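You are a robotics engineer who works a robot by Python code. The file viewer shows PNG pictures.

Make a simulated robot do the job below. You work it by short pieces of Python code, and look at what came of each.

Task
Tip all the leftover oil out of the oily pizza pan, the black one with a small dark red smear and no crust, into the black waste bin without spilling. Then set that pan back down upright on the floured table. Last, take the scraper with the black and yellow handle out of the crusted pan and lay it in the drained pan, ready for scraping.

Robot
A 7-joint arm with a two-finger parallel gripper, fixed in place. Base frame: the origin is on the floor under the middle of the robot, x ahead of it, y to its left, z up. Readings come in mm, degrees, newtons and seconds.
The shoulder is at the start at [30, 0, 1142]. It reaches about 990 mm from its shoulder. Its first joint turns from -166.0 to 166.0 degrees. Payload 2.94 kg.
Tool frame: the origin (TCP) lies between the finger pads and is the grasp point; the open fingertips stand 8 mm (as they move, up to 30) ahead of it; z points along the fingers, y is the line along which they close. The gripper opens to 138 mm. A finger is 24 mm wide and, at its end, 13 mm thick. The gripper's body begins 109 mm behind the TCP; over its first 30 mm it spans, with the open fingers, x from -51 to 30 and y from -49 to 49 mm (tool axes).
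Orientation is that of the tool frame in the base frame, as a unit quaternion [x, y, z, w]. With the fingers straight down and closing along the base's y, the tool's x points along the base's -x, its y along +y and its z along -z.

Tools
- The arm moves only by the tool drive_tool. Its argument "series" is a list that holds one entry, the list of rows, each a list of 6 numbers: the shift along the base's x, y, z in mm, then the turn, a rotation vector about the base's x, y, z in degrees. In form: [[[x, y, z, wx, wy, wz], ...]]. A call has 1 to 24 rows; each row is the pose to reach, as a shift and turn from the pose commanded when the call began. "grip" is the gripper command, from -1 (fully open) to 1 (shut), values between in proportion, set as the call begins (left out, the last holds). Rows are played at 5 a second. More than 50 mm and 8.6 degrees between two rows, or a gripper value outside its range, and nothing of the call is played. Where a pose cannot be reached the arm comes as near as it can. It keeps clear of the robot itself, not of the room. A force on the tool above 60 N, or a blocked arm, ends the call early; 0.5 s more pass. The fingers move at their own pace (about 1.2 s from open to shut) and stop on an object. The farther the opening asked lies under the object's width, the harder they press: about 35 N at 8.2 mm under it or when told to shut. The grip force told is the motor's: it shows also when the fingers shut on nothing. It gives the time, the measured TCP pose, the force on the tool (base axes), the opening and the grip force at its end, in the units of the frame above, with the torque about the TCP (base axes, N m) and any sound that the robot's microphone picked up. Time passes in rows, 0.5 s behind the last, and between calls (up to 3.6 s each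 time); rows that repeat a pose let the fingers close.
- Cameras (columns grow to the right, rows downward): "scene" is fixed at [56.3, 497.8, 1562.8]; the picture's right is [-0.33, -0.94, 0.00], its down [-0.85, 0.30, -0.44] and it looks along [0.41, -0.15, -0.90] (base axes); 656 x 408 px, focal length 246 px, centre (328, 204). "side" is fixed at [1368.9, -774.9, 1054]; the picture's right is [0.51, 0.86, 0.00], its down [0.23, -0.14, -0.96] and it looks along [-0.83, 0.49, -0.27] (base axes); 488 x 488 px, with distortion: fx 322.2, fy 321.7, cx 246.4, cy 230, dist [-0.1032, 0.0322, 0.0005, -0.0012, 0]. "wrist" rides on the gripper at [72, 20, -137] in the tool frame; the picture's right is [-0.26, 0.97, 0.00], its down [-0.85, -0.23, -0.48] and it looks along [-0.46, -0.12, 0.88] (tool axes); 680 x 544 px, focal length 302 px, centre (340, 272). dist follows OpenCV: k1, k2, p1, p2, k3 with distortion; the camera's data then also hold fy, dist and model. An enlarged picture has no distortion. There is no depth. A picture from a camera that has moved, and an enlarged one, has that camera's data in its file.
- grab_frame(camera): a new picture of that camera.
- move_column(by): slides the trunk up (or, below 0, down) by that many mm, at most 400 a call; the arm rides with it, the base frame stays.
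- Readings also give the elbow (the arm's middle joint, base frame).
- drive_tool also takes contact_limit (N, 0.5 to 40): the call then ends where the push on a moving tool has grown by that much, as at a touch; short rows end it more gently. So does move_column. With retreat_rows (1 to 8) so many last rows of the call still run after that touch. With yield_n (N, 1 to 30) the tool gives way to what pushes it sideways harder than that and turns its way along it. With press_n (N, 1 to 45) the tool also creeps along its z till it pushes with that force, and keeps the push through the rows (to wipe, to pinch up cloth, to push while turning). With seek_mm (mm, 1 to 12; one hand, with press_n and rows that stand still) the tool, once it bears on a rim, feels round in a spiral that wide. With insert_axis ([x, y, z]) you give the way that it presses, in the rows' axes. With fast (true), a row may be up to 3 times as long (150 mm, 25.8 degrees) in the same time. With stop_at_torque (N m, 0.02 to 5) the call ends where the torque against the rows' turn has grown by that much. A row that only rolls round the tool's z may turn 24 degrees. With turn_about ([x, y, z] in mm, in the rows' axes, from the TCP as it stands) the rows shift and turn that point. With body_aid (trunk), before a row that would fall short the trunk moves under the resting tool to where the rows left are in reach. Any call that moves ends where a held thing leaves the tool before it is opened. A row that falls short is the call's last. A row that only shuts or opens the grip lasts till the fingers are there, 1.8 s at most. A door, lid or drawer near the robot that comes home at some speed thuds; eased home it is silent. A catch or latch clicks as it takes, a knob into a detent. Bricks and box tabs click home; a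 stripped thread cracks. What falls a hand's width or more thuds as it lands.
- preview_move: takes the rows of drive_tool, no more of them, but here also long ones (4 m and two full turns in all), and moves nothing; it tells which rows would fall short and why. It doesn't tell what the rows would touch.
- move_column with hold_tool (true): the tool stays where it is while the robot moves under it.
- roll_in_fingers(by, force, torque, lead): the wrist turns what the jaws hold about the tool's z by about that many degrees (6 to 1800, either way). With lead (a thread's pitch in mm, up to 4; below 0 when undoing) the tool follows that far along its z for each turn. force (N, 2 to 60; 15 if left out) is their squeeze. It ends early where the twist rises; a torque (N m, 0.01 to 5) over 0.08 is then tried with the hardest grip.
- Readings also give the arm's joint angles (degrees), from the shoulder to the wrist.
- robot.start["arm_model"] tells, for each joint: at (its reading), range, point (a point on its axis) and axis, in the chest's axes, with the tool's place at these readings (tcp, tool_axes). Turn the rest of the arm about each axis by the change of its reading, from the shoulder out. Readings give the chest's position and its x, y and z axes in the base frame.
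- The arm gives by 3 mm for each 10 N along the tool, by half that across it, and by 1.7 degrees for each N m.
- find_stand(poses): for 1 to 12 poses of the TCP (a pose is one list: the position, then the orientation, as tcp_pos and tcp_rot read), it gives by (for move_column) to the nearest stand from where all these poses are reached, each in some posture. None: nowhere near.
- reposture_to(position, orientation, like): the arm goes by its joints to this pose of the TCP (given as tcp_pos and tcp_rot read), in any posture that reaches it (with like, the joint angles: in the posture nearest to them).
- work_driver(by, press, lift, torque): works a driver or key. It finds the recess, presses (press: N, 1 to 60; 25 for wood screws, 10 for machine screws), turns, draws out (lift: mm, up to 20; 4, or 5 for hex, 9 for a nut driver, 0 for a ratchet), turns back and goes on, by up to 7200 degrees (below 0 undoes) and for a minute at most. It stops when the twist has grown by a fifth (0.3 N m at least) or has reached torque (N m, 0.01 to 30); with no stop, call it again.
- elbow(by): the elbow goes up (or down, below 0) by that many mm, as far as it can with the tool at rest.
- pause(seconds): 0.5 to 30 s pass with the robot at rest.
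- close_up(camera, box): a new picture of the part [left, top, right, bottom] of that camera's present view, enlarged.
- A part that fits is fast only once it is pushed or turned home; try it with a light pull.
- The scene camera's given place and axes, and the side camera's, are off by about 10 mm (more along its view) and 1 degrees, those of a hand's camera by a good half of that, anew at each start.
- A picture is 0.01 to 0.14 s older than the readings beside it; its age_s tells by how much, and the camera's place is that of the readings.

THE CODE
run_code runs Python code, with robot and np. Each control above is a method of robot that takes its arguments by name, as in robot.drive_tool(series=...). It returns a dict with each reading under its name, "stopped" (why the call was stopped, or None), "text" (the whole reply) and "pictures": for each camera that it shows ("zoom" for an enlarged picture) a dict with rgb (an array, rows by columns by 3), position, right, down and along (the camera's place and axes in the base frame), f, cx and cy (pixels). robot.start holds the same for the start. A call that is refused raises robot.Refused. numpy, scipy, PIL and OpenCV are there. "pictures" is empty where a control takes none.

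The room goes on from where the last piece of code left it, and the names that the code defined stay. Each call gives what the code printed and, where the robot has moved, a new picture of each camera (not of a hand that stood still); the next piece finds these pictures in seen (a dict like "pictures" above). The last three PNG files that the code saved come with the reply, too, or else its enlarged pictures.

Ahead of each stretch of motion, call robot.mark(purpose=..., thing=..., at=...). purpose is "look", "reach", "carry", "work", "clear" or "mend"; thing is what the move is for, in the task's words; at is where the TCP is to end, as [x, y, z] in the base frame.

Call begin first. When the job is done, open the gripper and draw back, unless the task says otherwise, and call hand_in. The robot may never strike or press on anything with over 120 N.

Request:
begin()

```text
The code runs in /workdir/runs/start0.
t: 0.0
tcp_pos: [502.4, -131.8, 1138.9]
tcp_rot: [0.001, 1.0, 0.0, 0.0]
ft_force: [-0.1, -0.5, -0.2]
wrist_torque: [0.0, 0.02, 0.02]
gripper_width: 137.9
grasp_force: 0.0
joint angles: [14.9, 18.2, -0.8, 87.8, 0.2, 74.0, -15.7]
elbow: [171.2, -37.6, 1472.0]
trunk travel left (down, up): [-362.0, 91.0]
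chest position: [-0.3, -1.0, 1141.6]
chest axes: [[1.0, 0.0002, 0.0], [-0.0002, 1.0, 0.0], [0.0, 0.0, 1.0]]
at 0 s; pictures: scene, wrist, side
```

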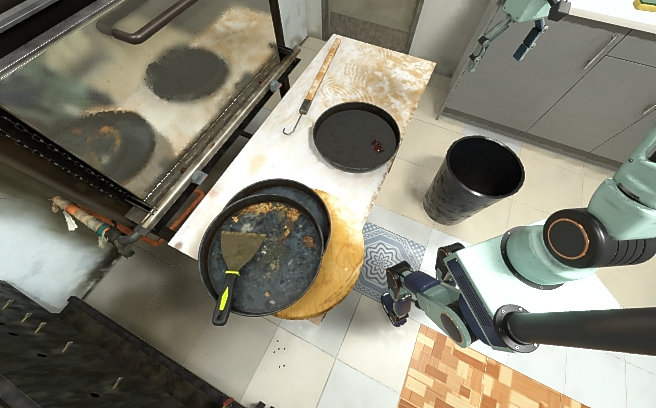

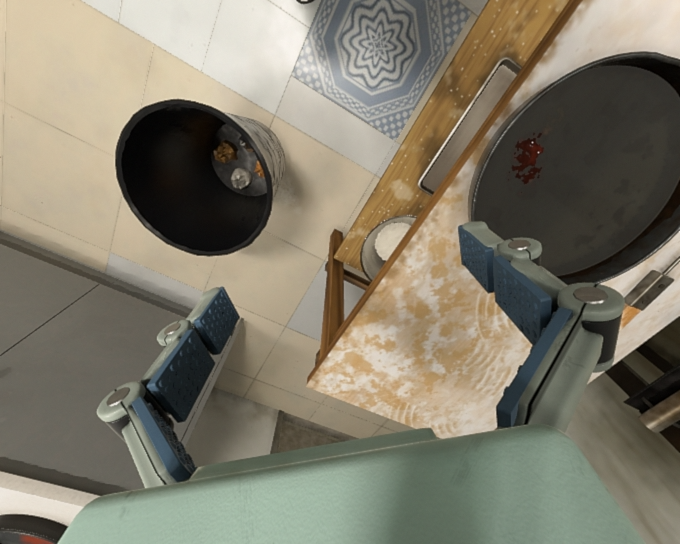

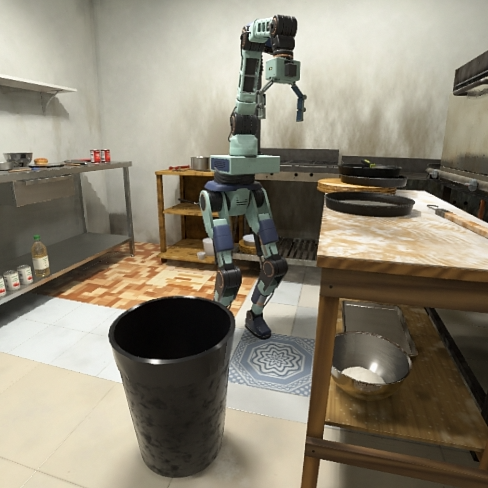

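```python
from PIL import Image
import json
print(robot.start.keys())
for k,v in robot.start['pictures'].items():
    print(k,{a:b for a,b in v.items() if a!='rgb'})
print(robot.start['arm_model'])
def save(p,n): Image.fromarray(np.asarray(p['rgb']).astype(np.uint8)).save(n)
Z={}
def zoom(cam,box,name):
    r=robot.close_up(camera=cam,box=box); p=r['pictures']['zoom']; Z[name]=p; save(p,name+'.png'); print(name,p['rgb'].shape,{a:b for a,b in p.items() if a!='rgb'}); return p
zoom('scene',[300,85,420,185],'s_pan')
zoom('scene',[180,165,380,335],'s_crust')
zoom('side',[300,140,440,240],'d_pan')
```

```text
dict_keys(['stopped', 'text', 't', 'tcp_pos', 'tcp_rot', 'ft_force', 'wrist_torque', 'gripper_width', 'grasp_force', 'joint angles', 'elbow', 'trunk travel left (down, up)', 'chest position', 'chest axes', 'pictures', 'arm_model'])
scene {'position': array([  56.3,  497.8, 1562.8]), 'right': array([-0.3314, -0.9435,  0.    ]), 'down': array([-0.8473,  0.2976, -0.4399]), 'along': array([ 0.415 , -0.1458, -0.898 ]), 'f': 246.0, 'cx': 328.0, 'cy': 204.0, 'age_s': 0.033}
wrist {'position': array([ 429.8, -111.7, 1274.8]), 'right': array([ 0.2619,  0.965 , -0.0014]), 'down': array([ 0.8498, -0.2299,  0.4744]), 'along': array([ 0.4576, -0.1254, -0.8803]), 'f': 301.9, 'cx': 340.0, 'cy': 272.0, 'age_s': 0.047}
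side {'position': array([1368.9, -774.9, 1054. ]), 'right': array([0.5069, 0.862 , 0.    ]), 'down': array([ 0.2305, -0.1355, -0.9636]), 'along': array([-0.8306,  0.4884, -0.2674]), 'f': 322.2, 'cx': 246.4, 'cy': 230.0, 'fy': 321.7, 'dist': array([-0.1032,  0.0322,  0.0005, -0.0012,  0.    ]), 'model': 'radial', 'age_s': 0.029}
{'at': [14.94, 18.16, -0.78, 87.8, 0.24, 74.04, -15.75], 'range': [[-164.0, 164.0], [-84.0, 118.0], [-147.0, 147.0], [2.0, 147.0], [-164.0, 164.0], [-115.0, 115.0], [-172.0, 172.0]], 'point': [[30.0, 0.0, -140.0], [30.0, 0.0, 0.0], [62.5, -8.7, 102.6], [169.7, -37.7, 331.4], [282.4, -69.4, 333.5], [502.7, -131.5, 268.0], [502.7, -131.5, 198.0]], 'axis': [[0.0, 0.0, -1.0], [0.2577, 0.9662, 0.0], [0.3012, -0.0803, 0.9502], [0.2702, 0.9628, -0.0042], [0.9254, -0.2609, -0.275], [0.2713, 0.9625, -0.0003], [-0.0001, -0.0003, -1.0]], 'slides': [False, False, False, False, False, False, False], 'tcp': [502.7, -131.5, -4.0], 'tool_axes': [[-1.0, -0.0001, 0.0001], [-0.0001, 1.0, -0.0003], [-0.0001, -0.0003, -1.0]]}
s_pan (408, 656, 3) {'position': array([  56.3,  497.8, 1562.8]), 'right': array([-0.3314, -0.9435,  0.    ]), 'down': array([-0.8473,  0.2976, -0.4399]), 'along': array([ 0.415 , -0.1458, -0.898 ]), 'f': 1003.6, 'cx': 197.4, 'cy': 485.5, 'age_s': 0.033}
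s_crust (408, 656, 3) {'position': array([  56.3,  497.8, 1562.8]), 'right': array([-0.3314, -0.9435,  0.    ]), 'down': array([-0.8473,  0.2976, -0.4399]), 'along': array([ 0.415 , -0.1458, -0.898 ]), 'f': 590.4, 'cx': 443.2, 'cy': 93.6, 'age_s': 0.033}
d_pan (488, 488, 3) {'position': array([1368.9, -774.9, 1054. ]), 'right': array([0.5069, 0.862 , 0.    ]), 'down': array([ 0.2305, -0.1355, -0.9636]), 'along': array([-0.8306,  0.4884, -0.2674]), 'f': 1055.6, 'cx': -176.2, 'cy': 381.5, 'age_s': 0.029}
at 0 s; pictures: s_pan.png, s_crust.png, d_pan.png
```

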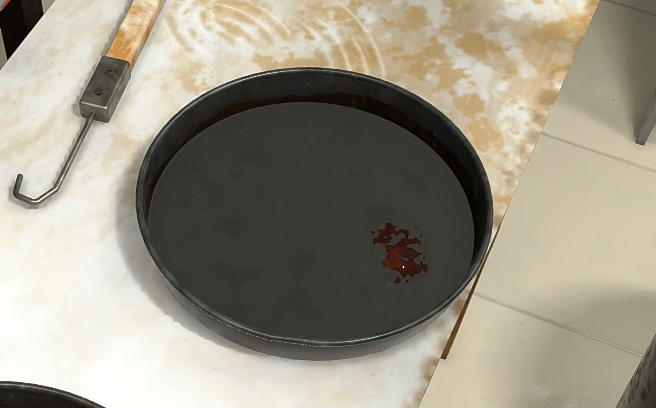

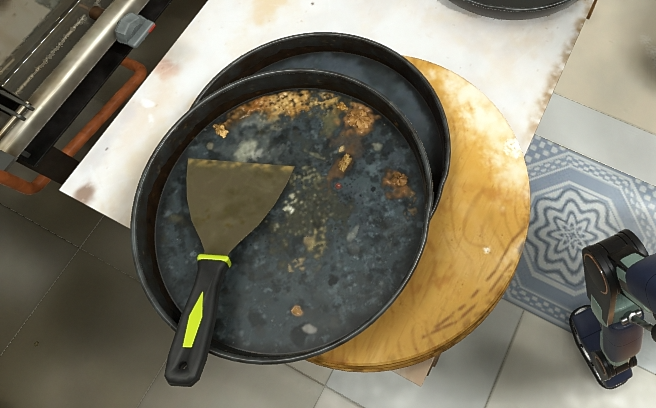

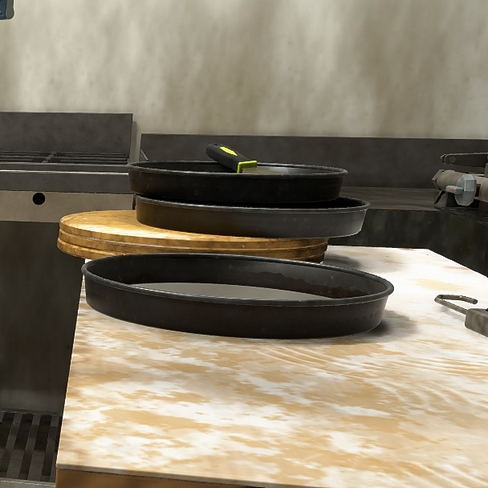

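```python
zoom('wrist',[440,30,680,300],'w_pan')
zoom('wrist',[100,80,310,270],'w_bin')
zoom('scene',[410,120,540,230],'s_bin')
```

```text
w_pan (544, 680, 3) {'position': array([ 429.8, -111.7, 1274.8]), 'right': array([ 0.2619,  0.965 , -0.0014]), 'down': array([ 0.8498, -0.2299,  0.4744]), 'along': array([ 0.4576, -0.1254, -0.8803]), 'f': 608.3, 'cx': -5.0, 'cy': 487.6, 'age_s': 0.047}
w_bin (544, 680, 3) {'position': array([ 429.8, -111.7, 1274.8]), 'right': array([ 0.2619,  0.965 , -0.0014]), 'down': array([ 0.8498, -0.2299,  0.4744]), 'along': array([ 0.4576, -0.1254, -0.8803]), 'f': 864.5, 'cx': 726.5, 'cy': 549.7, 'age_s': 0.047}
s_bin (408, 656, 3) {'position': array([  56.3,  497.8, 1562.8]), 'right': array([-0.3314, -0.9435,  0.    ]), 'down': array([-0.8473,  0.2976, -0.4399]), 'along': array([ 0.415 , -0.1458, -0.898 ]), 'f': 912.4, 'cx': -217.2, 'cy': 311.6, 'age_s': 0.033}
at 0 s; pictures: w_pan.png, w_bin.png, s_bin.png
```

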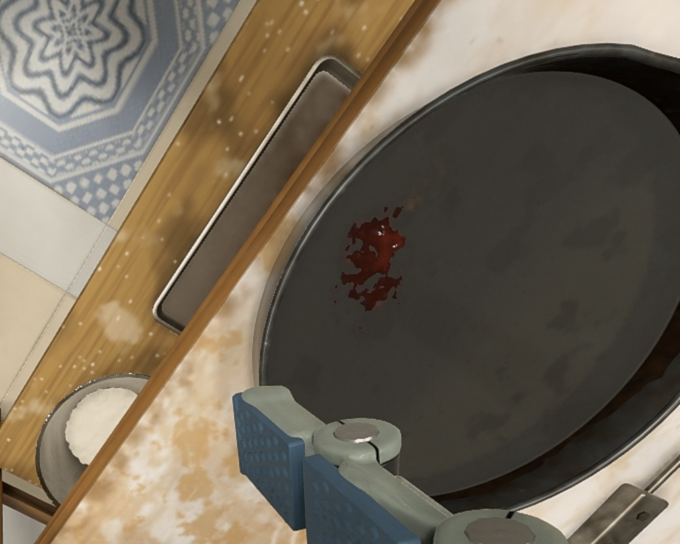

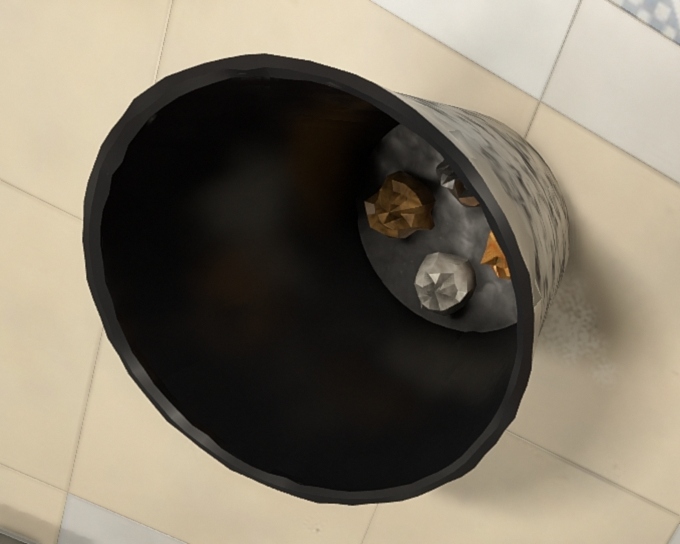

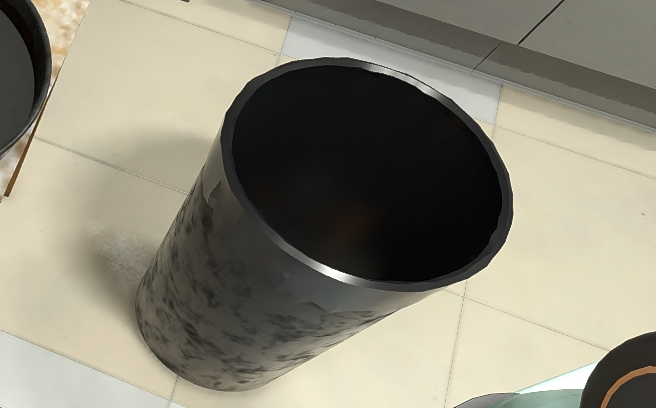

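```python
zoom('side',[80,280,270,488],'d_bin')
zoom('side',[335,140,415,200],'d_crust')
zoom('scene',[195,220,285,330],'s_scr')
```

```text
d_bin (488, 488, 3) {'position': array([1368.9, -774.9, 1054. ]), 'right': array([0.5069, 0.862 , 0.    ]), 'down': array([ 0.2305, -0.1355, -0.9636]), 'along': array([-0.8306,  0.4884, -0.2674]), 'f': 690.7, 'cx': 408.3, 'cy': -107.7, 'age_s': 0.029}
d_crust (488, 488, 3) {'position': array([1368.9, -774.9, 1054. ]), 'right': array([0.5069, 0.862 , 0.    ]), 'down': array([ 0.2305, -0.1355, -0.9636]), 'along': array([-0.8306,  0.4884, -0.2674]), 'f': 1837.3, 'cx': -510.4, 'cy': 597.3, 'age_s': 0.029}
s_scr (408, 656, 3) {'position': array([  56.3,  497.8, 1562.8]), 'right': array([-0.3314, -0.9435,  0.    ]), 'down': array([-0.8473,  0.2976, -0.4399]), 'along': array([ 0.415 , -0.1458, -0.898 ]), 'f': 912.4, 'cx': 654.4, 'cy': -59.3, 'age_s': 0.033}
at 0 s; pictures: d_bin.png, d_crust.png, s_scr.png
```

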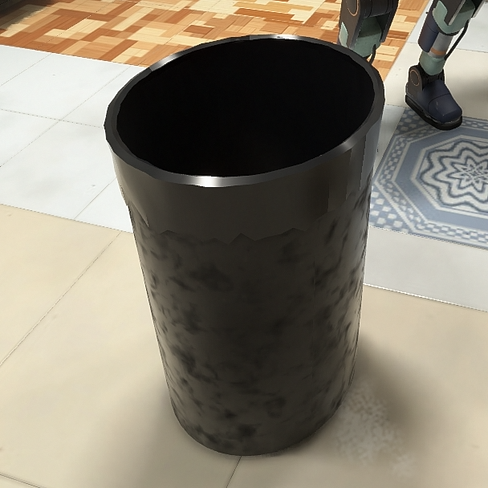

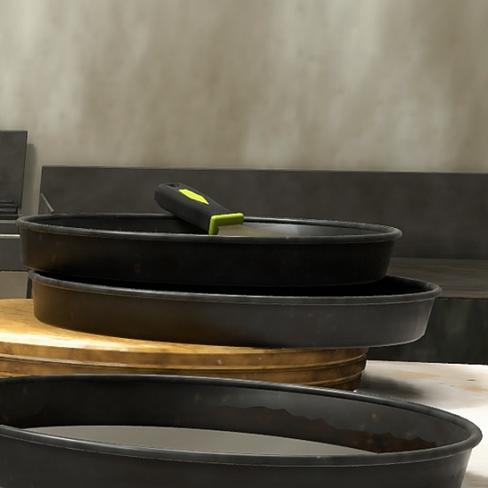

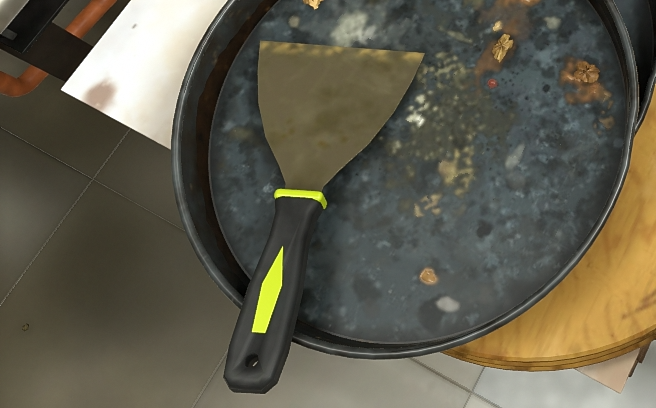

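```python
from scipy.optimize import least_squares
from scipy.spatial.transform import Rotation as Rot
import cv2
def ray(p,u,v):
    d=p['along']+p['right']*(u-p['cx'])/p['f']+p['down']*(v-p['cy'])/p['f']
    return np.array(p['position'],float), d/np.linalg.norm(d)
def onz(p,u,v,z):
    o,d=ray(p,u,v); return o+d*(z-o[2])/d[2]
def proj(p,X):
    d=np.asarray(X,float)-p['position']; 
    return np.stack([p['cx']+p['f']*(d@p['right'])/(d@p['along']), p['cy']+p['f']*(d@p['down'])/(d@p['along'])],-1)
def tri(obs):
    A=np.zeros((3,3));b=np.zeros(3)
    for p,u,v in obs:
        o,d=ray(p,u,v); M=np.eye(3)-np.outer(d,d); A+=M;b+=M@o
    X=np.linalg.solve(A,b); 
    return X,[np.round(proj(p,X)-[u,v],1) for p,u,v in obs]
def circ(c,n=720):
    t=np.linspace(0,2*np.pi,n); return np.stack([c[0]+c[3]*np.cos(t),c[1]+c[3]*np.sin(t),c[2]+0*t],1)
def cres(p,c,pts):
    P=proj(p,circ(c,1440)); out=[]
    for q in pts:
        d=np.linalg.norm(P[:-1]-q,axis=1); i=d.argmin(); t=P[(i+1)%1439]-P[(i-1)%1439]; t/=np.linalg.norm(t); e=np.array(q)-P[i]; out.append(t[0]*e[1]-t[1]*e[0])
    return np.array(out)
pan={'s_pan':[(136,200),(150,147),(200,97),(260,72),(310,67),(370,76),(440,112),(480,160),(493,213),(480,265),(430,321),(330,345),(250,332),(180,293),(146,245)],
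'w_pan':[(259,360),(272,291),(310,218),(370,149),(440,97),(520,59),(600,44),(660,53),(560,495),(620,456),(670,407)],
'd_pan':[(81,269),(110,257),(180,253),(260,256),(340,266),(394,288),(370,300),(300,305),(200,300),(120,286)]}
binp={'s_bin':[(220,140),(232,100),(280,65),(330,57),(400,70),(460,105),(500,155),(513,205),(497,252),(455,285),(400,291),(340,280),(280,248),(235,192)],
'w_bin':[(83,230),(98,155),(135,97),(200,64),(265,54),(330,66),(400,97),(470,160),(520,245),(534,330),(515,420),(470,472),(400,501),(340,504),(240,475),(160,415),(105,330)],
'd_bin':[(105,125),(125,86),(190,47),(260,34),(330,42),(375,68),(385,98)]}
def fitc(obs,c0,cams=None):
    cams=cams or Z
    f=lambda c:np.concatenate([cres(cams[k],c,v)/cams[k]['f']*1000 for k,v in obs.items()])
    r=least_squares(f,c0,diff_step=1e-3); return r.x,np.sqrt((r.fun**2).mean())
print(fitc(pan,[650,200,900,150]))
print(fitc(binp,[450,-350,550,160]))
for ks in (['s_pan','w_pan'],['s_pan','d_pan'],['w_pan','d_pan']): print(ks,fitc({k:pan[k] for k in ks},[650,200,900,150]))
```

```text
(array([618.87101153, 187.72274986, 860.9707337 , 159.88968637]), np.float64(2.92209097565406))
(array([ 499.88761872, -515.65922208,  497.91202463,  195.73622264]), np.float64(6.615686843107441))
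['s_pan', 'w_pan'] (array([618.55523153, 187.58090006, 861.75078612, 159.62944739]), np.float64(2.814215114614864))
['s_pan', 'd_pan'] (array([621.10595468, 186.14835773, 860.59919524, 161.98293558]), np.float64(2.113045105790214))
['w_pan', 'd_pan'] (array([617.94716159, 188.67578357, 859.94637724, 159.09042896]), np.float64(2.631192190021128))
at 0 s; pictures: none, as the robot has not moved
```

```python
zoom('scene',[455,0,575,80],'s_hand')
zoom('side',[240,45,325,130],'d_hand')
zoom('scene',[340,200,450,320],'s_tile')
```

```text
s_hand (408, 656, 3) {'position': array([  56.3,  497.8, 1562.8]), 'right': array([-0.3314, -0.9435,  0.    ]), 'down': array([-0.8473,  0.2976, -0.4399]), 'along': array([ 0.415 , -0.1458, -0.898 ]), 'f': 1254.5, 'cx': -625.7, 'cy': 1040.4, 'age_s': 0.033}
d_hand (488, 488, 3) {'position': array([1368.9, -774.9, 1054. ]), 'right': array([0.5069, 0.862 , 0.    ]), 'down': array([ 0.2305, -0.1355, -0.9636]), 'along': array([-0.8306,  0.4884, -0.2674]), 'f': 1713.9, 'cx': 43.1, 'cy': 1026.1, 'age_s': 0.029}
s_tile (408, 656, 3) {'position': array([  56.3,  497.8, 1562.8]), 'right': array([-0.3314, -0.9435,  0.    ]), 'down': array([-0.8473,  0.2976, -0.4399]), 'along': array([ 0.415 , -0.1458, -0.898 ]), 'f': 836.4, 'cx': 100.2, 'cy': 13.6, 'age_s': 0.033}
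at 0 s; pictures: s_hand.png, d_hand.png, s_tile.png
```

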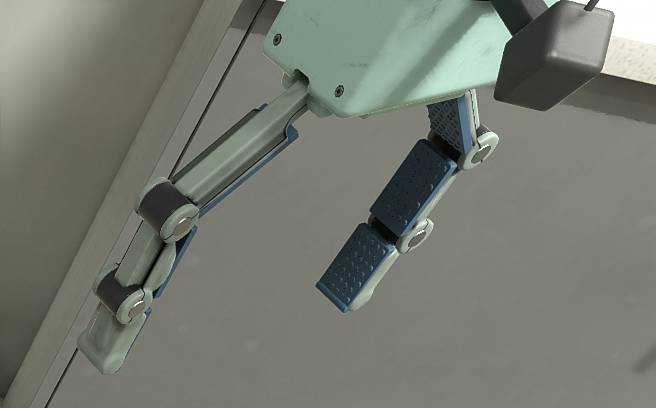

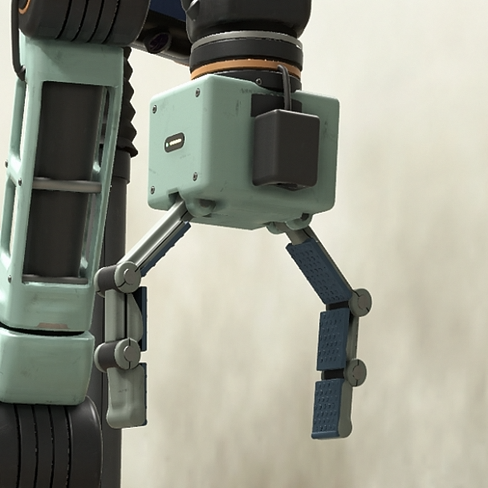

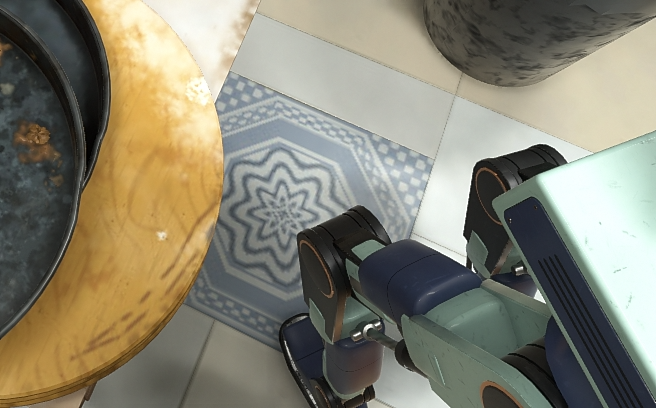

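```python
zoom('side',[210,310,330,430],'d_tile')
zoom('wrist',[270,0,490,176],'w_tile')
zoom('scene',[270,20,450,145],'s_tab')
```

```text
d_tile (488, 488, 3) {'position': array([1368.9, -774.9, 1054. ]), 'right': array([0.5069, 0.862 , 0.    ]), 'down': array([ 0.2305, -0.1355, -0.9636]), 'along': array([-0.8306,  0.4884, -0.2674]), 'f': 1222.6, 'cx': 149.2, 'cy': -306.1, 'age_s': 0.029}
w_tile (544, 680, 3) {'position': array([ 429.8, -111.7, 1274.8]), 'right': array([ 0.2619,  0.965 , -0.0014]), 'down': array([ 0.8498, -0.2299,  0.4744]), 'along': array([ 0.4576, -0.1254, -0.8803]), 'f': 933.2, 'cx': 216.4, 'cy': 840.7, 'age_s': 0.047}
s_tab (408, 656, 3) {'position': array([  56.3,  497.8, 1562.8]), 'right': array([-0.3314, -0.9435,  0.    ]), 'down': array([-0.8473,  0.2976, -0.4399]), 'along': array([ 0.415 , -0.1458, -0.898 ]), 'f': 802.9, 'cx': 223.6, 'cy': 600.6, 'age_s': 0.033}
at 0 s; pictures: d_tile.png, w_tile.png, s_tab.png
```

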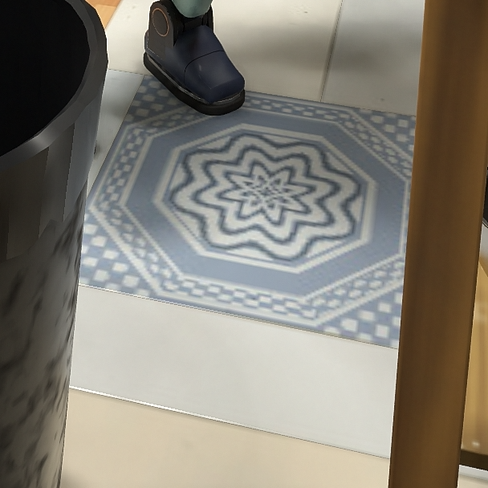

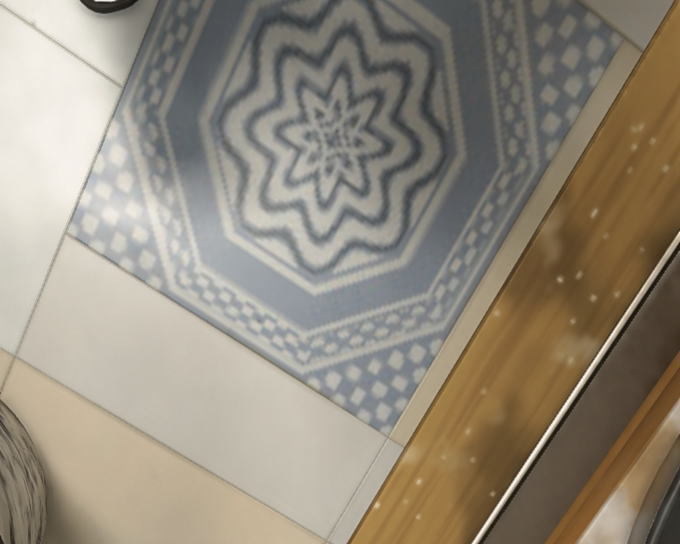

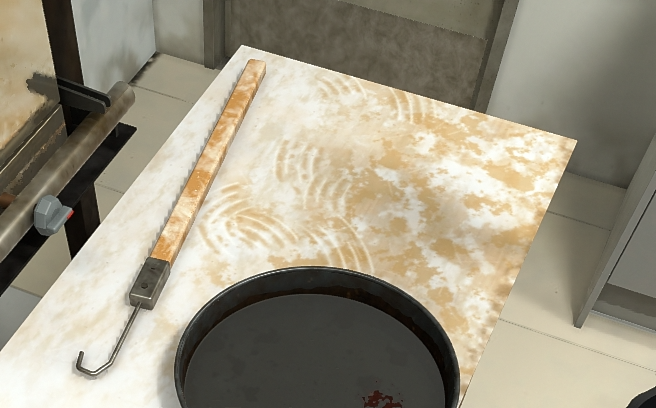

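```python
zoom('side',[300,160,488,330],'d_tab')
zoom('wrist',[270,300,430,428],'w_tab')
zoom('scene',[150,130,310,280],'s_tab2')
```

```text
d_tab (488, 488, 3) {'position': array([1368.9, -774.9, 1054. ]), 'right': array([0.5069, 0.862 , 0.    ]), 'down': array([ 0.2305, -0.1355, -0.9636]), 'along': array([-0.8306,  0.4884, -0.2674]), 'f': 771.8, 'cx': -128.8, 'cy': 205.7, 'age_s': 0.029}
w_tab (544, 680, 3) {'position': array([ 429.8, -111.7, 1274.8]), 'right': array([ 0.2619,  0.965 , -0.0014]), 'down': array([ 0.8498, -0.2299,  0.4744]), 'along': array([ 0.4576, -0.1254, -0.8803]), 'f': 1283.2, 'cx': 297.5, 'cy': -119.0, 'age_s': 0.047}
s_tab2 (408, 656, 3) {'position': array([  56.3,  497.8, 1562.8]), 'right': array([-0.3314, -0.9435,  0.    ]), 'down': array([-0.8473,  0.2976, -0.4399]), 'along': array([ 0.415 , -0.1458, -0.898 ]), 'f': 669.1, 'cx': 594.6, 'cy': 201.3, 'age_s': 0.033}
at 0 s; pictures: d_tab.png, w_tab.png, s_tab2.png
```

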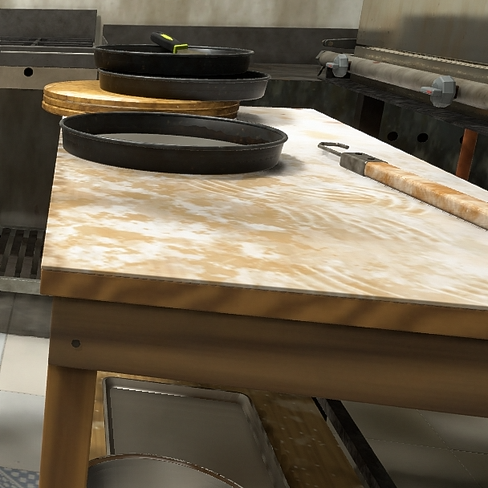

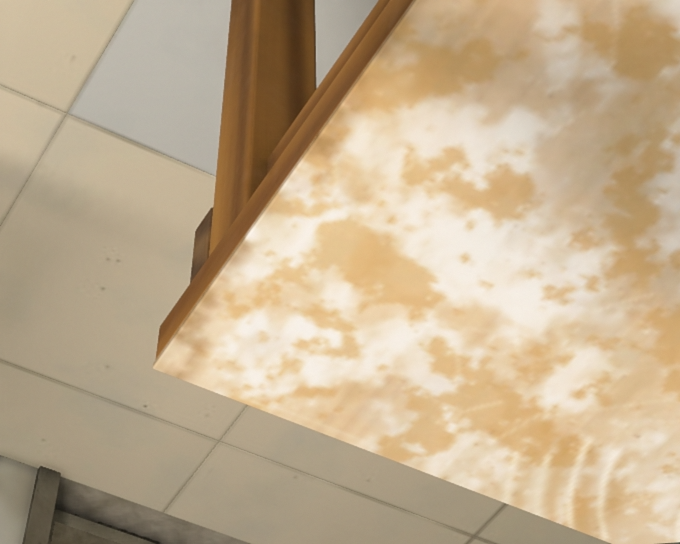

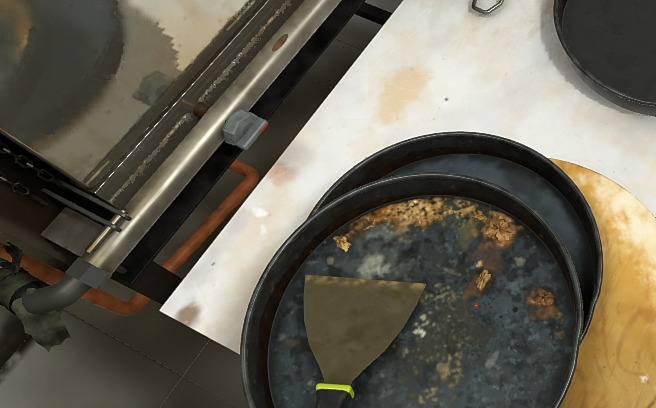

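```python
camof=lambda k:{'s':0,'w':1,'d':2}[k[0]]
def corr(p,dx):
    q=dict(p); R=Rot.from_rotvec(np.radians(dx[3:6])).as_matrix()
    q['position']=p['position']+dx[:3]
    for a in ('right','down','along'): q[a]=R@p[a]
    return q
pts={'tc':([('s_tile',281,210),('d_tile',265,192),('w_tile',333,141)],'floor'),
't1':([('s_tile',434,160),('w_tile',67,233)],'floor'),
't2':([('s_tile',456,96),('w_tile',16,357)],'floor'),
'A':([('s_tab',577,140),('d_tab',42,267),('w_tab',154,368)],'tab'),
'B':([('s_tab2',160,310),('d_tab',312,108)],'tab'),
'smear':([('s_pan',403.5,267),('w_pan',381,233)],'weak'),
}
known=[('s_hand',(330.5,298.5),[502.4,-131.8-69,1130.9]),('d_hand',(325,437.5),[502.4,-131.8+69,1130.9])]
crust={'s_crust':[(131,222),(143,165),(185,110),(240,80),(300,69),(360,79),(405,115),(428,160),(433,205),(420,260),(385,312),(330,351),(270,364),(225,357),(160,310),(138,268)],
'd_crust':[(17,220),(60,213),(130,212),(300,218),(370,224),(402,233),(370,241),(300,243),(200,240),(100,234),(40,227)]}
names=list(pts)
def unpack(x):
    cams=x[:18].reshape(3,6); P=x[18:18+3*len(names)].reshape(-1,3); r=x[18+3*len(names):]
    return cams,P,r[0],r[1:5],r[5:9],r[9:13]
def res(x,verbose=False):
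    cams,P,zt,cp,cb,cc=unpack(x); C={k:corr(v,cams[camof(k)]) for k,v in Z.items()}
    out=[(cams[:,:3]/np.array([[8],[4],[8]])).ravel(),(cams[:,3:]/np.array([[.7],[.4],[.7]])).ravel()]
    s=1.5e-3
    for n,X in zip(names,P):
        for k,u,v in pts[n][0]:
            e=(proj(C[k],X)-[u,v])/C[k]['f']/(s*(6 if pts[n][1]=='weak' else 1)); out.append(e)
            if verbose: print(n,k,e.round(1))
        if pts[n][1]=='floor': out.append([X[2]/1.])
        if pts[n][1]=='tab': out.append([(X[2]-zt)/.5])
    for k,uv,X in known:
        e=(proj(C[k],X)-uv)/C[k]['f']/(2*s); out.append(e)
        if verbose: print(k,e.round(1))
    for ob,c in((pan,cp),(binp,cb),(crust,cc)):
        for k,v in ob.items():
            e=cres(C[k],c,v)/C[k]['f']/(2*s); out.append(e)
            if verbose: print(k,e.round(1))
    return np.concatenate(out)
x0=np.r_[np.zeros(18),np.concatenate([tri([(Z[k],u,v) for k,u,v in pts[n][0]])[0] for n in names]),825,619,188,861,160,500,-515,498,195,280,600,930,160]
r=least_squares(res,x0,x_scale=np.r_[[1,1,1,.1,.1,.1]*3,np.ones(len(x0)-18)])
cams,P,zt,cp,cb,cc=unpack(r.x); np.set_printoptions(suppress=True,precision=2,linewidth=150)
res(r.x,True)
print(cams,dict(zip(names,P)),zt,cp,cb,cc,sep='\n')
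C={k:corr(v,cams[camof(k)]) for k,v in Z.items()}
```

```text
tc s_tile [1.  1.8]
tc d_tile [ 0.4 -0.1]
tc w_tile [0.3 1.1]
t1 s_tile [-0.5 -0.6]
t1 w_tile [-0.3 -0.4]
t2 s_tile [-0.8 -1. ]
t2 w_tile [-0.5 -0.7]
A s_tab [0.3 0.3]
A d_tab [0.2 0.1]
A w_tab [-0.  0.]
B s_tab2 [ 0. -0.]
B d_tab [ 0.  -0.5]
smear s_pan [-0. -0.]
smear w_pan [-0. -0.]
s_hand [0.2 0.2]
d_hand [-0.2 -1.5]
s_pan [ 0.3  0.1 -0.3  0.1  0.1  0.  -0.1 -0.1 -0.2 -0.1  1.2 -0.  -0.3  0.3  0.2]
w_pan [-0.9  0.5  0.5  0.1 -0.5  0.1  0.5 -0.6  1.1  0.4 -1.5]
d_pan [-0.3  0.3  0.5  0.7  0.9  0.3 -0.   0.1  0.2 -0.4]
s_bin [ 0.1  0.2 -0.3 -0.3  0.1  0.3  0.  -0.  -0.3  0.6 -0.2 -0.   0.2 -0.7]
w_bin [-0.2 -0.3  0.9 -0.5 -0.  -0.3  0.4  0.2  0.3 -0.5  0.6  0.5 -0.3 -0.4  0.1  0.5 -0.1]
d_bin [-0.1 -0.3  0.3  0.1 -0.3 -0.1 -0.2]
s_crust [ 0.3  2.   1.5 -0.8 -1.3  0.4 -0.1 -0.3 -0.3 -0.1  0.3  1.   0.7 -0.2 -1.8 -1.1]
d_crust [-0.2  0.4  0.4  0.4  0.4 -0.   0.4  0.5  0.3  0.1 -0.2]
[[  3.51 -11.74   1.13   0.39   0.47   0.41]
 [ -4.54   0.74   6.47  -0.11   0.26  -0.58]
 [  6.39   1.78   1.02   0.51  -0.14   0.11]]
{'tc': array([270.35,  62.1 ,   0.15]), 't1': array([ 268.81, -252.54,   -0.05]), 't2': array([ 371.16, -356.44,   -0.08]), 'A': array([ 905.9 , -323.78,  827.31]), 'B': array([425.08, 885.08, 827.22]), 'smear': array([536.81, 129.  , 832.45])}
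827.2629259077748
[614.47 187.62 864.47 158.99]
[ 490.36 -515.61  498.73  196.4 ]
[276.69 593.33 947.68 159.47]
at 0 s; pictures: none, as the robot has not moved
```

```python
S0=corr(robot.start['pictures']['scene'],cams[0])
print('table corners',onz(C['s_tab'],243,45,zt),onz(C['s_tab'],577,140,zt),onz(C['s_crust'],421,386,zt),onz(C['s_tab2'],160,310,zt))
print('hook',onz(C['s_tab'],90,373,zt+5),onz(C['s_tab'],150,285,zt+20),onz(C['s_tab'],256,62,zt+20))
print('cab floor',onz(S0,437,118,0),onz(S0,600,167,0),onz(S0,568,14,880),onz(S0,655,35,880))
print('scraper', tri([(C['s_scr'],301,193),(C['d_crust'],228,215)]), tri([(C['s_scr'],252,360),(C['d_crust'],174,186)]), tri([(C['s_scr'],283,246),(C['d_crust'],208,203)]),tri([(C['s_scr'],259,332),(C['d_crust'],183,189)]),sep='\n')
for z in (912,915,918): print(z,onz(C['s_scr'],260,41,z),onz(C['s_scr'],424,53,z))
print('boards',[onz(C['s_crust'],u,v,870) for u,v in[(415,57),(490,100),(530,200),(500,300),(420,355),(340,366)]])
print('chest plate',[onz(S0,u,v,1000) for u,v in[(457,252),(520,345),(548,220)]])
zoom('side',[318,185,348,215],'d_wallL')
zoom('side',[392,188,422,218],'d_wallR')
zoom('wrist',[580,45,680,245],'w_oil')
```

```text
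table corners [1268.11   43.09  827.26] [ 906.81 -323.77  827.26] [ 58.73 515.51 827.26] [425.03 885.12 827.26]
hook [720.97 427.1  832.26] [816.65 323.89 847.26] [1190.46   50.96  847.26]
cab floor [1228.66 -881.6     0.  ] [  390.64 -1793.84     0.  ] [  955.8  -1049.76   880.  ] [  690.02 -1300.26   880.  ]
scraper
(array([239.61, 673.24, 952.62]), [array([-1.5, -0.9]), array([-1.3,  0.5])])
(array([146.18, 709.86, 973.78]), [array([-1.1, -0.6]), array([-0.8,  0.3])])
(array([207.13, 686.06, 961.67]), [array([-0.3, -0.1]), array([-0.3,  0.1])])
(array([160.76, 704.79, 971.61]), [array([-1.6, -0.9]), array([-1.2,  0.4])])
912 [372.78 695.41 912.  ] [323.19 580.54 912.  ]
915 [371.34 694.45 915.  ] [321.98 580.11 915.  ]
918 [369.9  693.49 918.  ] [320.77 579.67 918.  ]
boards [array([437.92, 399.  , 870.  ]), array([345.59, 326.56, 870.  ]), array([206.43, 328.41, 870.  ]), array([111.98, 403.82, 870.  ]), array([ 87.56, 505.58, 870.  ]), array([105.08, 589.72, 870.  ])]
chest plate [array([ 100.87,  157.79, 1000.  ]), array([-103.49,  140.39, 1000.  ]), array([  97.78,  -95.9 , 1000.  ])]
d_wallL (488, 488, 3) {'position': array([1368.9, -774.9, 1054. ]), 'right': array([0.51, 0.86, 0.  ]), 'down': array([ 0.23, -0.14, -0.96]), 'along': array([-0.83,  0.49, -0.27]), 'f': 4433.7, 'cx': -960.0, 'cy': 661.9, 'age_s': 0.029}
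d_wallR (488, 488, 3) {'position': array([1368.9, -774.9, 1054. ]), 'right': array([0.51, 0.86, 0.  ]), 'down': array([ 0.23, -0.14, -0.96]), 'along': array([-0.83,  0.49, -0.27]), 'f': 4433.7, 'cx': -2030.4, 'cy': 627.9, 'age_s': 0.029}
w_oil (544, 680, 3) {'position': array([ 429.8, -111.7, 1274.8]), 'right': array([ 0.26,  0.96, -0.  ]), 'down': array([ 0.85, -0.23,  0.47]), 'along': array([ 0.46, -0.13, -0.88]), 'f': 821.2, 'cx': -244.8, 'cy': 617.4, 'age_s': 0.047}
at 0 s; pictures: d_wallL.png, d_wallR.png, w_oil.png
```

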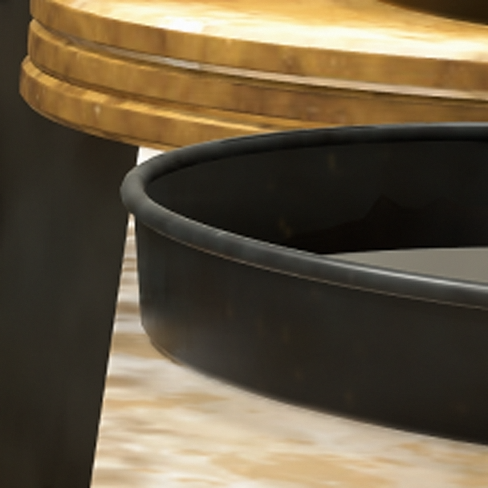

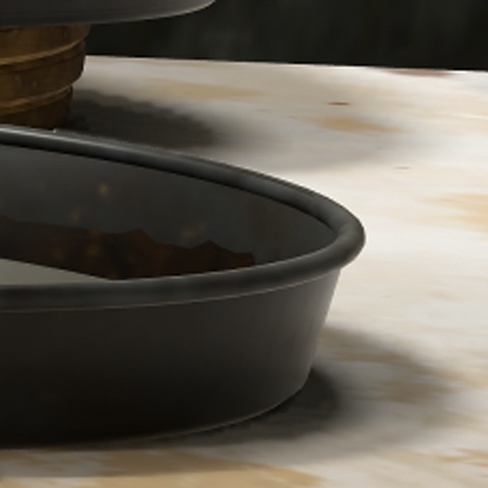

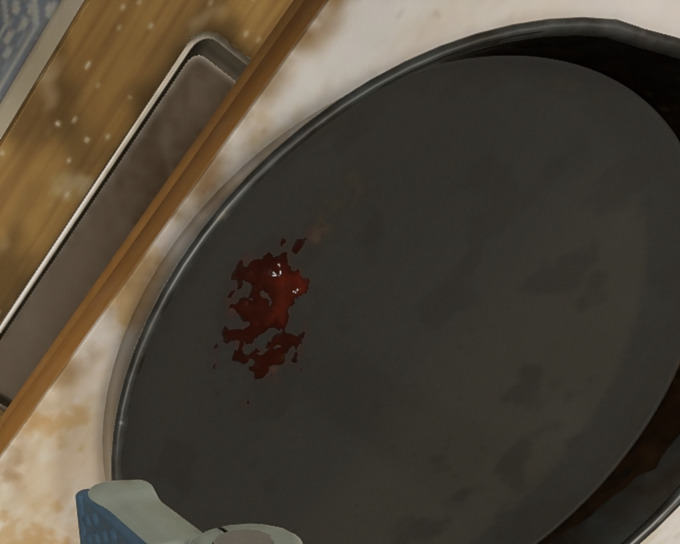

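```python
oil={'s_pan':[(148,212),(165,168),(220,121),(300,102),(370,113),(430,147),(465,190),(474,235)],'w_oil':[(500,56),(560,62),(620,88),(670,137),(660,395),(610,460),(540,522)],'d_pan':[(135,285),(190,282),(260,286),(320,296)]}
print(fitc(oil,[614,188,832,148],C))
am=robot.start['arm_model']; q0=np.array(am['at']); AX=np.array(am['axis']); PT=np.array(am['point']); RNG=np.array(am['range'])
def fk(q,h=1141.6,allp=False):
    R=np.eye(3); t=np.zeros(3); ps=[]
    for i in range(7):
        ps.append(R@PT[i]+t+[0,-1,h])
        Ri=Rot.from_rotvec(AX[i]/np.linalg.norm(AX[i])*np.radians(q[i]-q0[i])).as_matrix()
        t=R@(PT[i]-Ri@PT[i])+t; R=R@Ri
    p=R@np.array(am['tcp'])+t+[0,-1,h]; Rt=R@np.array(am['tool_axes']).T
    return (p,Rt,np.array(ps)) if allp else (p,Rt)
def ik(p,R,qi,h=1141.6):
    def f(q):
        a,b=fk(q,h); return np.r_[a-p,np.degrees(Rot.from_matrix(b@R.T).as_rotvec())*5,(q-qi)*0.02]
    r=least_squares(f,np.clip(qi,RNG[:,0]+.1,RNG[:,1]-.1),bounds=(RNG[:,0],RNG[:,1])); return r.x,np.linalg.norm(r.fun[:6])
def rv(axis,deg): return Rot.from_rotvec(np.asarray(axis,float)/np.linalg.norm(axis)*np.radians(deg)).as_matrix()
ez=np.array([0,0,1.]); PC=np.array([614.5,187.6,827.3]); BC=np.array([490.4,-515.6,498.7])
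def uv(a): return np.array([np.cos(np.radians(a)),np.sin(np.radians(a)),0])
def grasp(a,sgn,lean,flare=10,r=152,h=22):
    u=uv(a); y=sgn*u; z=-ez; x=np.cross(y,z); R=np.stack([x,y,z],1)
    R=rv(np.cross(ez,u),flare)@R   # hand leans outward with the wall
    R=R@rv([0,1,0],lean)
    return PC+u*r+ez*h,R
def panpose(a,lip,da,tilt):
    # pan frame: rotation Rp and position so that lip point (opposite the grasp) is at lip; da: azimuth of pour direction
    Rp=rv(np.cross(ez,uv(da)),tilt)@rv(ez,da-(a+180))
    l0=-uv(a)*157+ez*37
    return lip-Rp@l0,Rp
def toolat(g,pp):
    return pp[0]+pp[1]@(g[0]-PC),pp[1]@g[1]
for a,sgn,da in [(110,1,-138),(-75,-1,42),(-90,-1,42)]:
  for lean in (0,-15):
    g=grasp(a,sgn,lean); q,e=ik(*g,q0); print(a,sgn,lean,'z',g[1][:,2],q,round(e,1))
    for t in (0,30,60,90,105):
        p,R=toolat(g,panpose(a,BC+[-20,20,80],da,t)); q,e=ik(p,R,q,950); print('   ',t,p,q,round(e,1))
```

```text
Traceback (most recent call last):
  File "code10", line 3, in <module>
    print(fitc(oil,[614,188,832,148],C))
          ~~~~^^^^^^^^^^^^^^^^^^^^^^^^^
  File "code4", line 35, in fitc
    r=least_squares(f,c0,diff_step=1e-3); return r.x,np.sqrt((r.fun**2).mean())
  File "code4", line 34, in <lambda>
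    f=lambda c:np.concatenate([cres(cams[k],c,v)/cams[k]['f']*1000 for k,v in obs.items()])
                                    ~~~~^^^
KeyError: 'w_oil'
at 0 s; pictures: none, as the robot has not moved
```

```python
C={k:corr(v,cams[camof(k)]) for k,v in Z.items()}
print(fitc(oil,[614,188,832,148],C))
am=robot.start['arm_model']; q0=np.array(am['at']); AX=np.array(am['axis']); PT=np.array(am['point']); RNG=np.array(am['range'])
def fk(q,h=1141.6,allp=False):
    R=np.eye(3); t=np.zeros(3); ps=[]
    for i in range(7):
        ps.append(R@PT[i]+t+[0,-1,h])
        Ri=Rot.from_rotvec(AX[i]/np.linalg.norm(AX[i])*np.radians(q[i]-q0[i])).as_matrix()
        t=R@(PT[i]-Ri@PT[i])+t; R=R@Ri
    p=R@np.array(am['tcp'])+t+[0,-1,h]; Rt=R@np.array(am['tool_axes']).T
    return (p,Rt,np.array(ps)) if allp else (p,Rt)
def ik(p,R,qi,h=1141.6):
    def f(q):
        a,b=fk(q,h); return np.r_[a-p,np.degrees(Rot.from_matrix(b@R.T).as_rotvec())*5,(q-qi)*0.02]
    r=least_squares(f,np.clip(qi,RNG[:,0]+.1,RNG[:,1]-.1),bounds=(RNG[:,0],RNG[:,1])); return r.x,np.linalg.norm(r.fun[:6])
def rv(axis,deg): return Rot.from_rotvec(np.asarray(axis,float)/np.linalg.norm(axis)*np.radians(deg)).as_matrix()
ez=np.array([0,0,1.]); PC=np.array([614.5,187.6,827.3]); BC=np.array([490.4,-515.6,498.7])
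def uv(a): return np.array([np.cos(np.radians(a)),np.sin(np.radians(a)),0])
def grasp(a,sgn,lean,flare=10,r=152,h=22):
    u=uv(a); y=sgn*u; z=-ez; x=np.cross(y,z); R=np.stack([x,y,z],1)
    R=rv(np.cross(ez,u),flare)@R   # hand leans outward with the wall
    R=R@rv([0,1,0],lean)
    return PC+u*r+ez*h,R
def panpose(a,lip,da,tilt):
    Rp=rv(np.cross(ez,uv(da)),tilt)@rv(ez,da-(a+180))
    l0=-uv(a)*157+ez*37
    return lip-Rp@l0,Rp
def toolat(g,pp):
    return pp[0]+pp[1]@(g[0]-PC),pp[1]@g[1]
for a,sgn,da in [(110,1,-138),(-75,-1,42),(-90,-1,42)]:
  for lean in (0,-15):
    g=grasp(a,sgn,lean); q,e=ik(*g,q0); print(a,sgn,lean,'z',g[1][:,2],q,round(e,1))
    for t in (0,30,60,90,105):
        p,R=toolat(g,panpose(a,BC+[-20,20,80],da,t)); q,e=ik(p,R,q,950); print('   ',t,p,q,round(e,1))
```

```text
(array([612.36, 186.71, 829.6 , 149.13]), np.float64(3.3046182774585633))
110 1 0 z [ 0.06 -0.16 -0.98] [-36.97  60.79  -1.78  63.76  -9.44  58.6   21.21] 0.0
    0 [ 700.03 -288.84  563.7 ] [19.22 93.78 -8.26 11.03 -0.49 75.44 29.09] 33.6
    30 [ 674.84 -311.52  720.21] [35.6  66.99  7.45 42.64 13.66 65.86  9.92] 0.0
    60 [ 594.87 -383.53  838.8 ] [ 61.76  60.32  23.03  52.64  31.56  73.45 -11.96] 0.0
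    90 [ 481.55 -485.56  887.7 ] [ 75.07  82.33  33.68  21.61  43.19 102.75 -13.12] 0.0
    105 [ 421.73 -539.42  881.05] [ 79.15  92.85  37.99  11.01  51.74 111.08 -10.23] 28.1
110 1 -15 z [ 0.3  -0.07 -0.95] [-44.81  52.31 -10.53  84.45 -10.63  32.98  26.21] 0.0
    0 [ 700.03 -288.84  563.7 ] [ 12.85  84.63 -15.73  33.45  -1.09  55.09  33.86] 0.0
    30 [ 674.84 -311.52  720.21] [35.71 53.97  8.37 70.52 12.78 36.12  9.65] 0.0
    60 [ 594.87 -383.53  838.8 ] [ 71.4   50.6   32.94  77.72  34.79  46.64 -19.57] 0.0
    90 [ 481.55 -485.56  887.7 ] [ 90.53  67.33  41.28  62.81  44.38  73.69 -27.21] 0.0
    105 [ 421.73 -539.42  881.05] [ 92.01  81.92  43.39  43.85  47.52  89.82 -22.21] 0.0
-75 -1 0 z [-0.04  0.17 -0.98] [  4.09  60.54   7.07  64.67   4.13  57.72 -17.73] 0.0
    0 [ 240.77 -702.36  563.7 ] [ 76.26  93.7   -2.53  11.03  11.61  75.31 -30.67] 36.1
    30 [ 265.96 -679.68  720.21] [ 57.26  68.39 -18.66  41.45  -2.12  65.73 -14.73] 0.0
    60 [ 345.93 -607.67  838.8 ] [ 29.71  62.79 -36.15  52.84 -19.5   70.59   6.55] 0.0
    90 [ 459.25 -505.64  887.7 ] [ 18.3   82.53 -46.59  25.45 -31.01  99.1   12.04] 0.0
    105 [ 519.07 -451.78  881.05] [ 16.48  93.8  -51.9   11.02 -38.18 109.89   9.23] 25.5
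-75 -1 -15 z [ 0.21  0.23 -0.95] [ 10.64  52.22  12.86  85.19   7.28  32.19 -23.15] 0.0
    0 [ 240.77 -702.36  563.7 ] [ 80.7   85.69   5.77  30.08  12.58  57.32 -37.49] 0.0
    30 [ 265.96 -679.68  720.21] [ 55.81  55.31 -17.73  69.79   0.13  35.8  -18.25] 0.0
    60 [ 345.93 -607.67  838.8 ] [ 17.8   55.59 -47.4   77.85 -17.73  42.47   8.89] 0.0
    90 [ 459.25 -505.64  887.7 ] [ -0.24  73.54 -57.64  63.84 -28.09  67.5   19.95] 0.0
    105 [ 519.07 -451.78  881.05] [ -0.21  86.38 -59.73  45.81 -31.68  84.37  17.83] 0.0
-90 -1 0 z [-0.    0.17 -0.98] [ 4.22 52.73  4.96 80.8   8.29 47.08 -6.88] 0.0
    0 [ 240.77 -702.36  563.7 ] [ 76.04  93.71  -4.74  11.03  13.88  75.35 -30.89] 36.1
    30 [ 265.96 -679.68  720.21] [ 56.5   68.65 -20.95  41.45   0.24  65.71 -15.57] 0.0
    60 [ 345.93 -607.67  838.8 ] [ 28.76  63.44 -38.77  52.84 -16.96  70.25   5.44] 0.0
    90 [ 459.25 -505.64  887.7 ] [ 17.91  82.96 -49.23  25.45 -28.5   98.8   11.52] 0.0
    105 [ 519.07 -451.78  881.05] [ 16.32  94.02 -54.77  11.01 -35.38 109.72   8.99] 25.5
-90 -1 -15 z [ 0.26  0.17 -0.95] [  7.56  45.67   8.74  98.52  10.87  21.72 -10.5 ] 0.0
    0 [ 240.77 -702.36  563.7 ] [ 80.26  85.64   4.08  30.1   14.52  57.41 -38.01] 0.1
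    30 [ 265.96 -679.68  720.21] [ 54.96  55.55 -19.3   69.79   2.25  35.82 -19.55] 0.0
    60 [ 345.93 -607.67  838.8 ] [ 16.86  56.47 -49.41  77.85 -15.    42.13   7.17] 0.0
    90 [ 459.25 -505.64  887.7 ] [ -0.93  74.65 -59.96  63.84 -25.49  66.9   18.66] 0.0
    105 [ 519.07 -451.78  881.05] [ -0.69  87.24 -62.13  45.81 -29.23  83.85  16.95] 0.0
at 0 s; pictures: none, as the robot has not moved
```

```python
from scipy.spatial.transform import Slerp
cmd=[np.array(robot.start['tcp_pos'],float),Rot.from_quat(robot.start['tcp_rot']).as_matrix()]
def rows_of(poses): return [list(map(float,np.r_[p-cmd[0],np.degrees(Rot.from_matrix(R@cmd[1].T).as_rotvec())])) for p,R in poses]
def steps(poses):
    P=[tuple(cmd)]+list(poses)
    return np.array([[np.linalg.norm(b[0]-a[0]),np.degrees(Rot.from_matrix(b[1]@a[1].T).magnitude())] for a,b in zip(P,P[1:])])
def meas(r): return np.array(r['tcp_pos'],float),Rot.from_quat(r['tcp_rot']).as_matrix()
def go(poses,**kw):
    global last
    r=robot.drive_tool(series=[rows_of(poses)],**kw); last=r
    if r['stopped']: cmd[:]=meas(r)
    else: cmd[:]=[np.array(poses[-1][0],float),poses[-1][1]]
    print(r['text']); m=meas(r); print('err',m[0]-cmd[0],np.degrees(Rot.from_matrix(m[1]@cmd[1].T).as_rotvec())); return r
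def ease(n): t=np.arange(1,n+1)/n; return .5-.5*np.cos(np.pi*t)
def slerp(A,B,s): return Rot.from_rotvec(Rot.from_matrix(B@A.T).as_rotvec()*s).as_matrix()@A
def bez(ps,s):
    ps=[np.array(p,float) for p in ps]
    while len(ps)>1: ps=[a+(b-a)*s for a,b in zip(ps,ps[1:])]
    return ps[0]
def line(p,R,n,via=()): return [(bez([cmd[0],*via,p],s),slerp(cmd[1],R,s)) for s in ease(n)]
gw=lambda w:1-2*w/138
G=grasp(-90,-1,0,10,155.4,36)
pre=G[0]-G[1][:,2]*52
path=line(pre,G[1],11,via=[pre-G[1][:,2]*70])
print(G[0],pre,steps(path).max(0)); print(robot.preview_move(series=[rows_of(path)])['text'])
robot.mark(purpose='reach',thing='oily pizza pan',at=list(map(float,G[0])))
r=go(path,grip=gw(28))
```

```text
[614.5  32.2 863.3] [614.5   23.17 914.51] [47.09  1.42]
every row is in reach
t: 2.6
tcp_pos: [613.8, 23.9, 914.1]
tcp_rot: [0.0, 0.996, 0.086, 0.002]
ft_force: [-0.3, 0.7, -0.3]
wrist_torque: [-0.01, 0.0, 0.0]
gripper_width: 28.3
grasp_force: 0.1
joint angles: [5.9, 46.6, 5.8, 80.6, 6.9, 53.3, -6.2]
elbow: [312.8, -26.2, 1363.9]
joints allow a turn about the tool's z of: [210.0, -200.0]
trunk travel left (down, up): [-362.0, 91.0]
chest position: [-0.2, -1.0, 1141.6]
chest axes: [[1.0, 0.0, -0.0001], [0.0, 1.0, 0.0], [0.0001, 0.0, 1.0]]
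err [-0.7   0.73 -0.41] [-0.13 -0.23 -0.02]
at 3 s; pictures: scene, wrist, side
```

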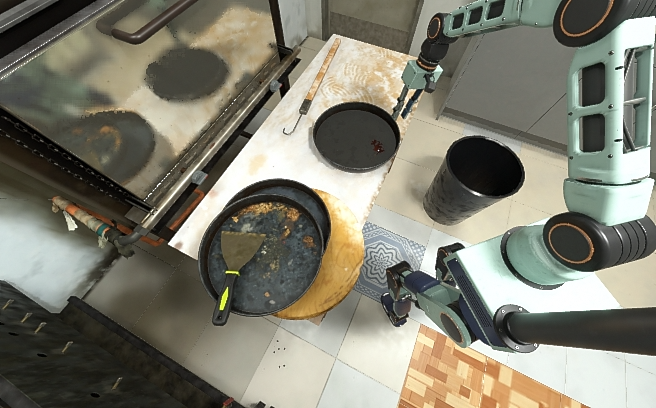

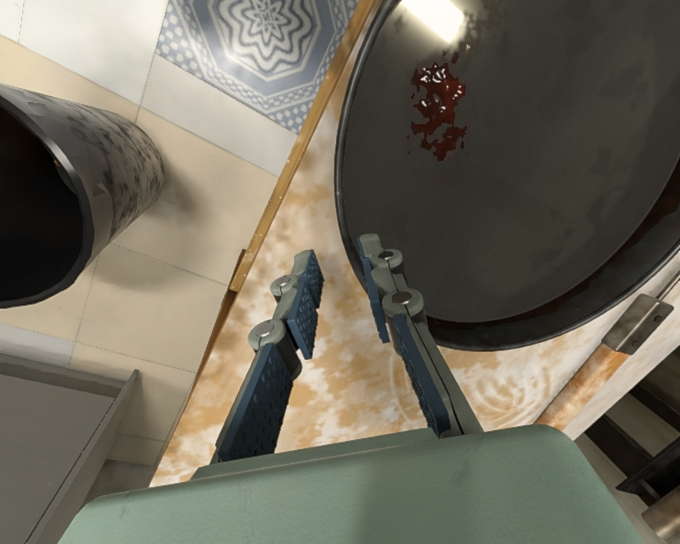

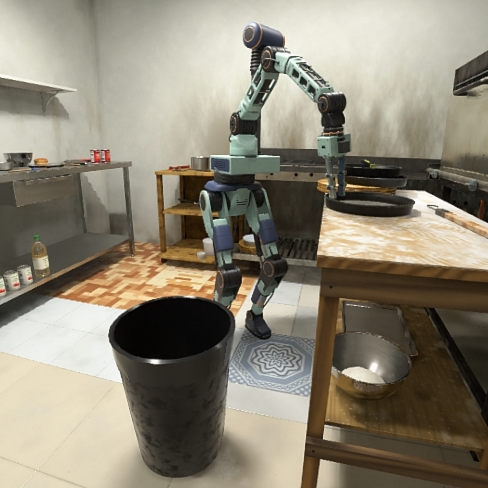

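```python
R0=Rot.from_quat(robot.start['tcp_rot']).as_matrix()
wcor=np.r_[R0.T@cams[1][:3],R0.T@cams[1][3:]]
def cc_(p,cam):
    if cam=='wrist':
        R=meas(last)[1]; return corr(p,np.r_[R@wcor[:3],R@wcor[3:]])
    return corr(p,cams[0 if cam=='scene' else 2])
def view(cam,box,name,curves=(),dots=()):
    p=robot.close_up(camera=cam,box=box)['pictures']['zoom']; q=cc_(p,cam); C[name]=q
    im=np.ascontiguousarray(p['rgb']).astype(np.uint8).copy()
    for c in curves:
        c=np.asarray(c); c=c[(c-q['position'])@q['along']>20]
        for u,v in proj(q,c): cv2.circle(im,(int(round(u)),int(round(v))),1,(0,255,0),-1)
    for d in dots:
        u,v=proj(q,d); cv2.circle(im,(int(round(u)),int(round(v))),2,(255,0,255),-1)
    Image.fromarray(im).save(name+'.png'); return q
p,R=meas(last)
tips=[p+R@[x,y,30] for x in(-11,11) for y in(-14.1,14.1)]
rim=circ([614.5,187.6,864.5,159],90)
view('wrist',[250,150,480,370],'w1',[rim],tips)
view('side',[315,170,365,220],'d1',[rim],tips)
view('scene',[370,95,430,140],'s1',[rim],tips)
```

```text
at 3 s; pictures: w1.png, d1.png, s1.png
```

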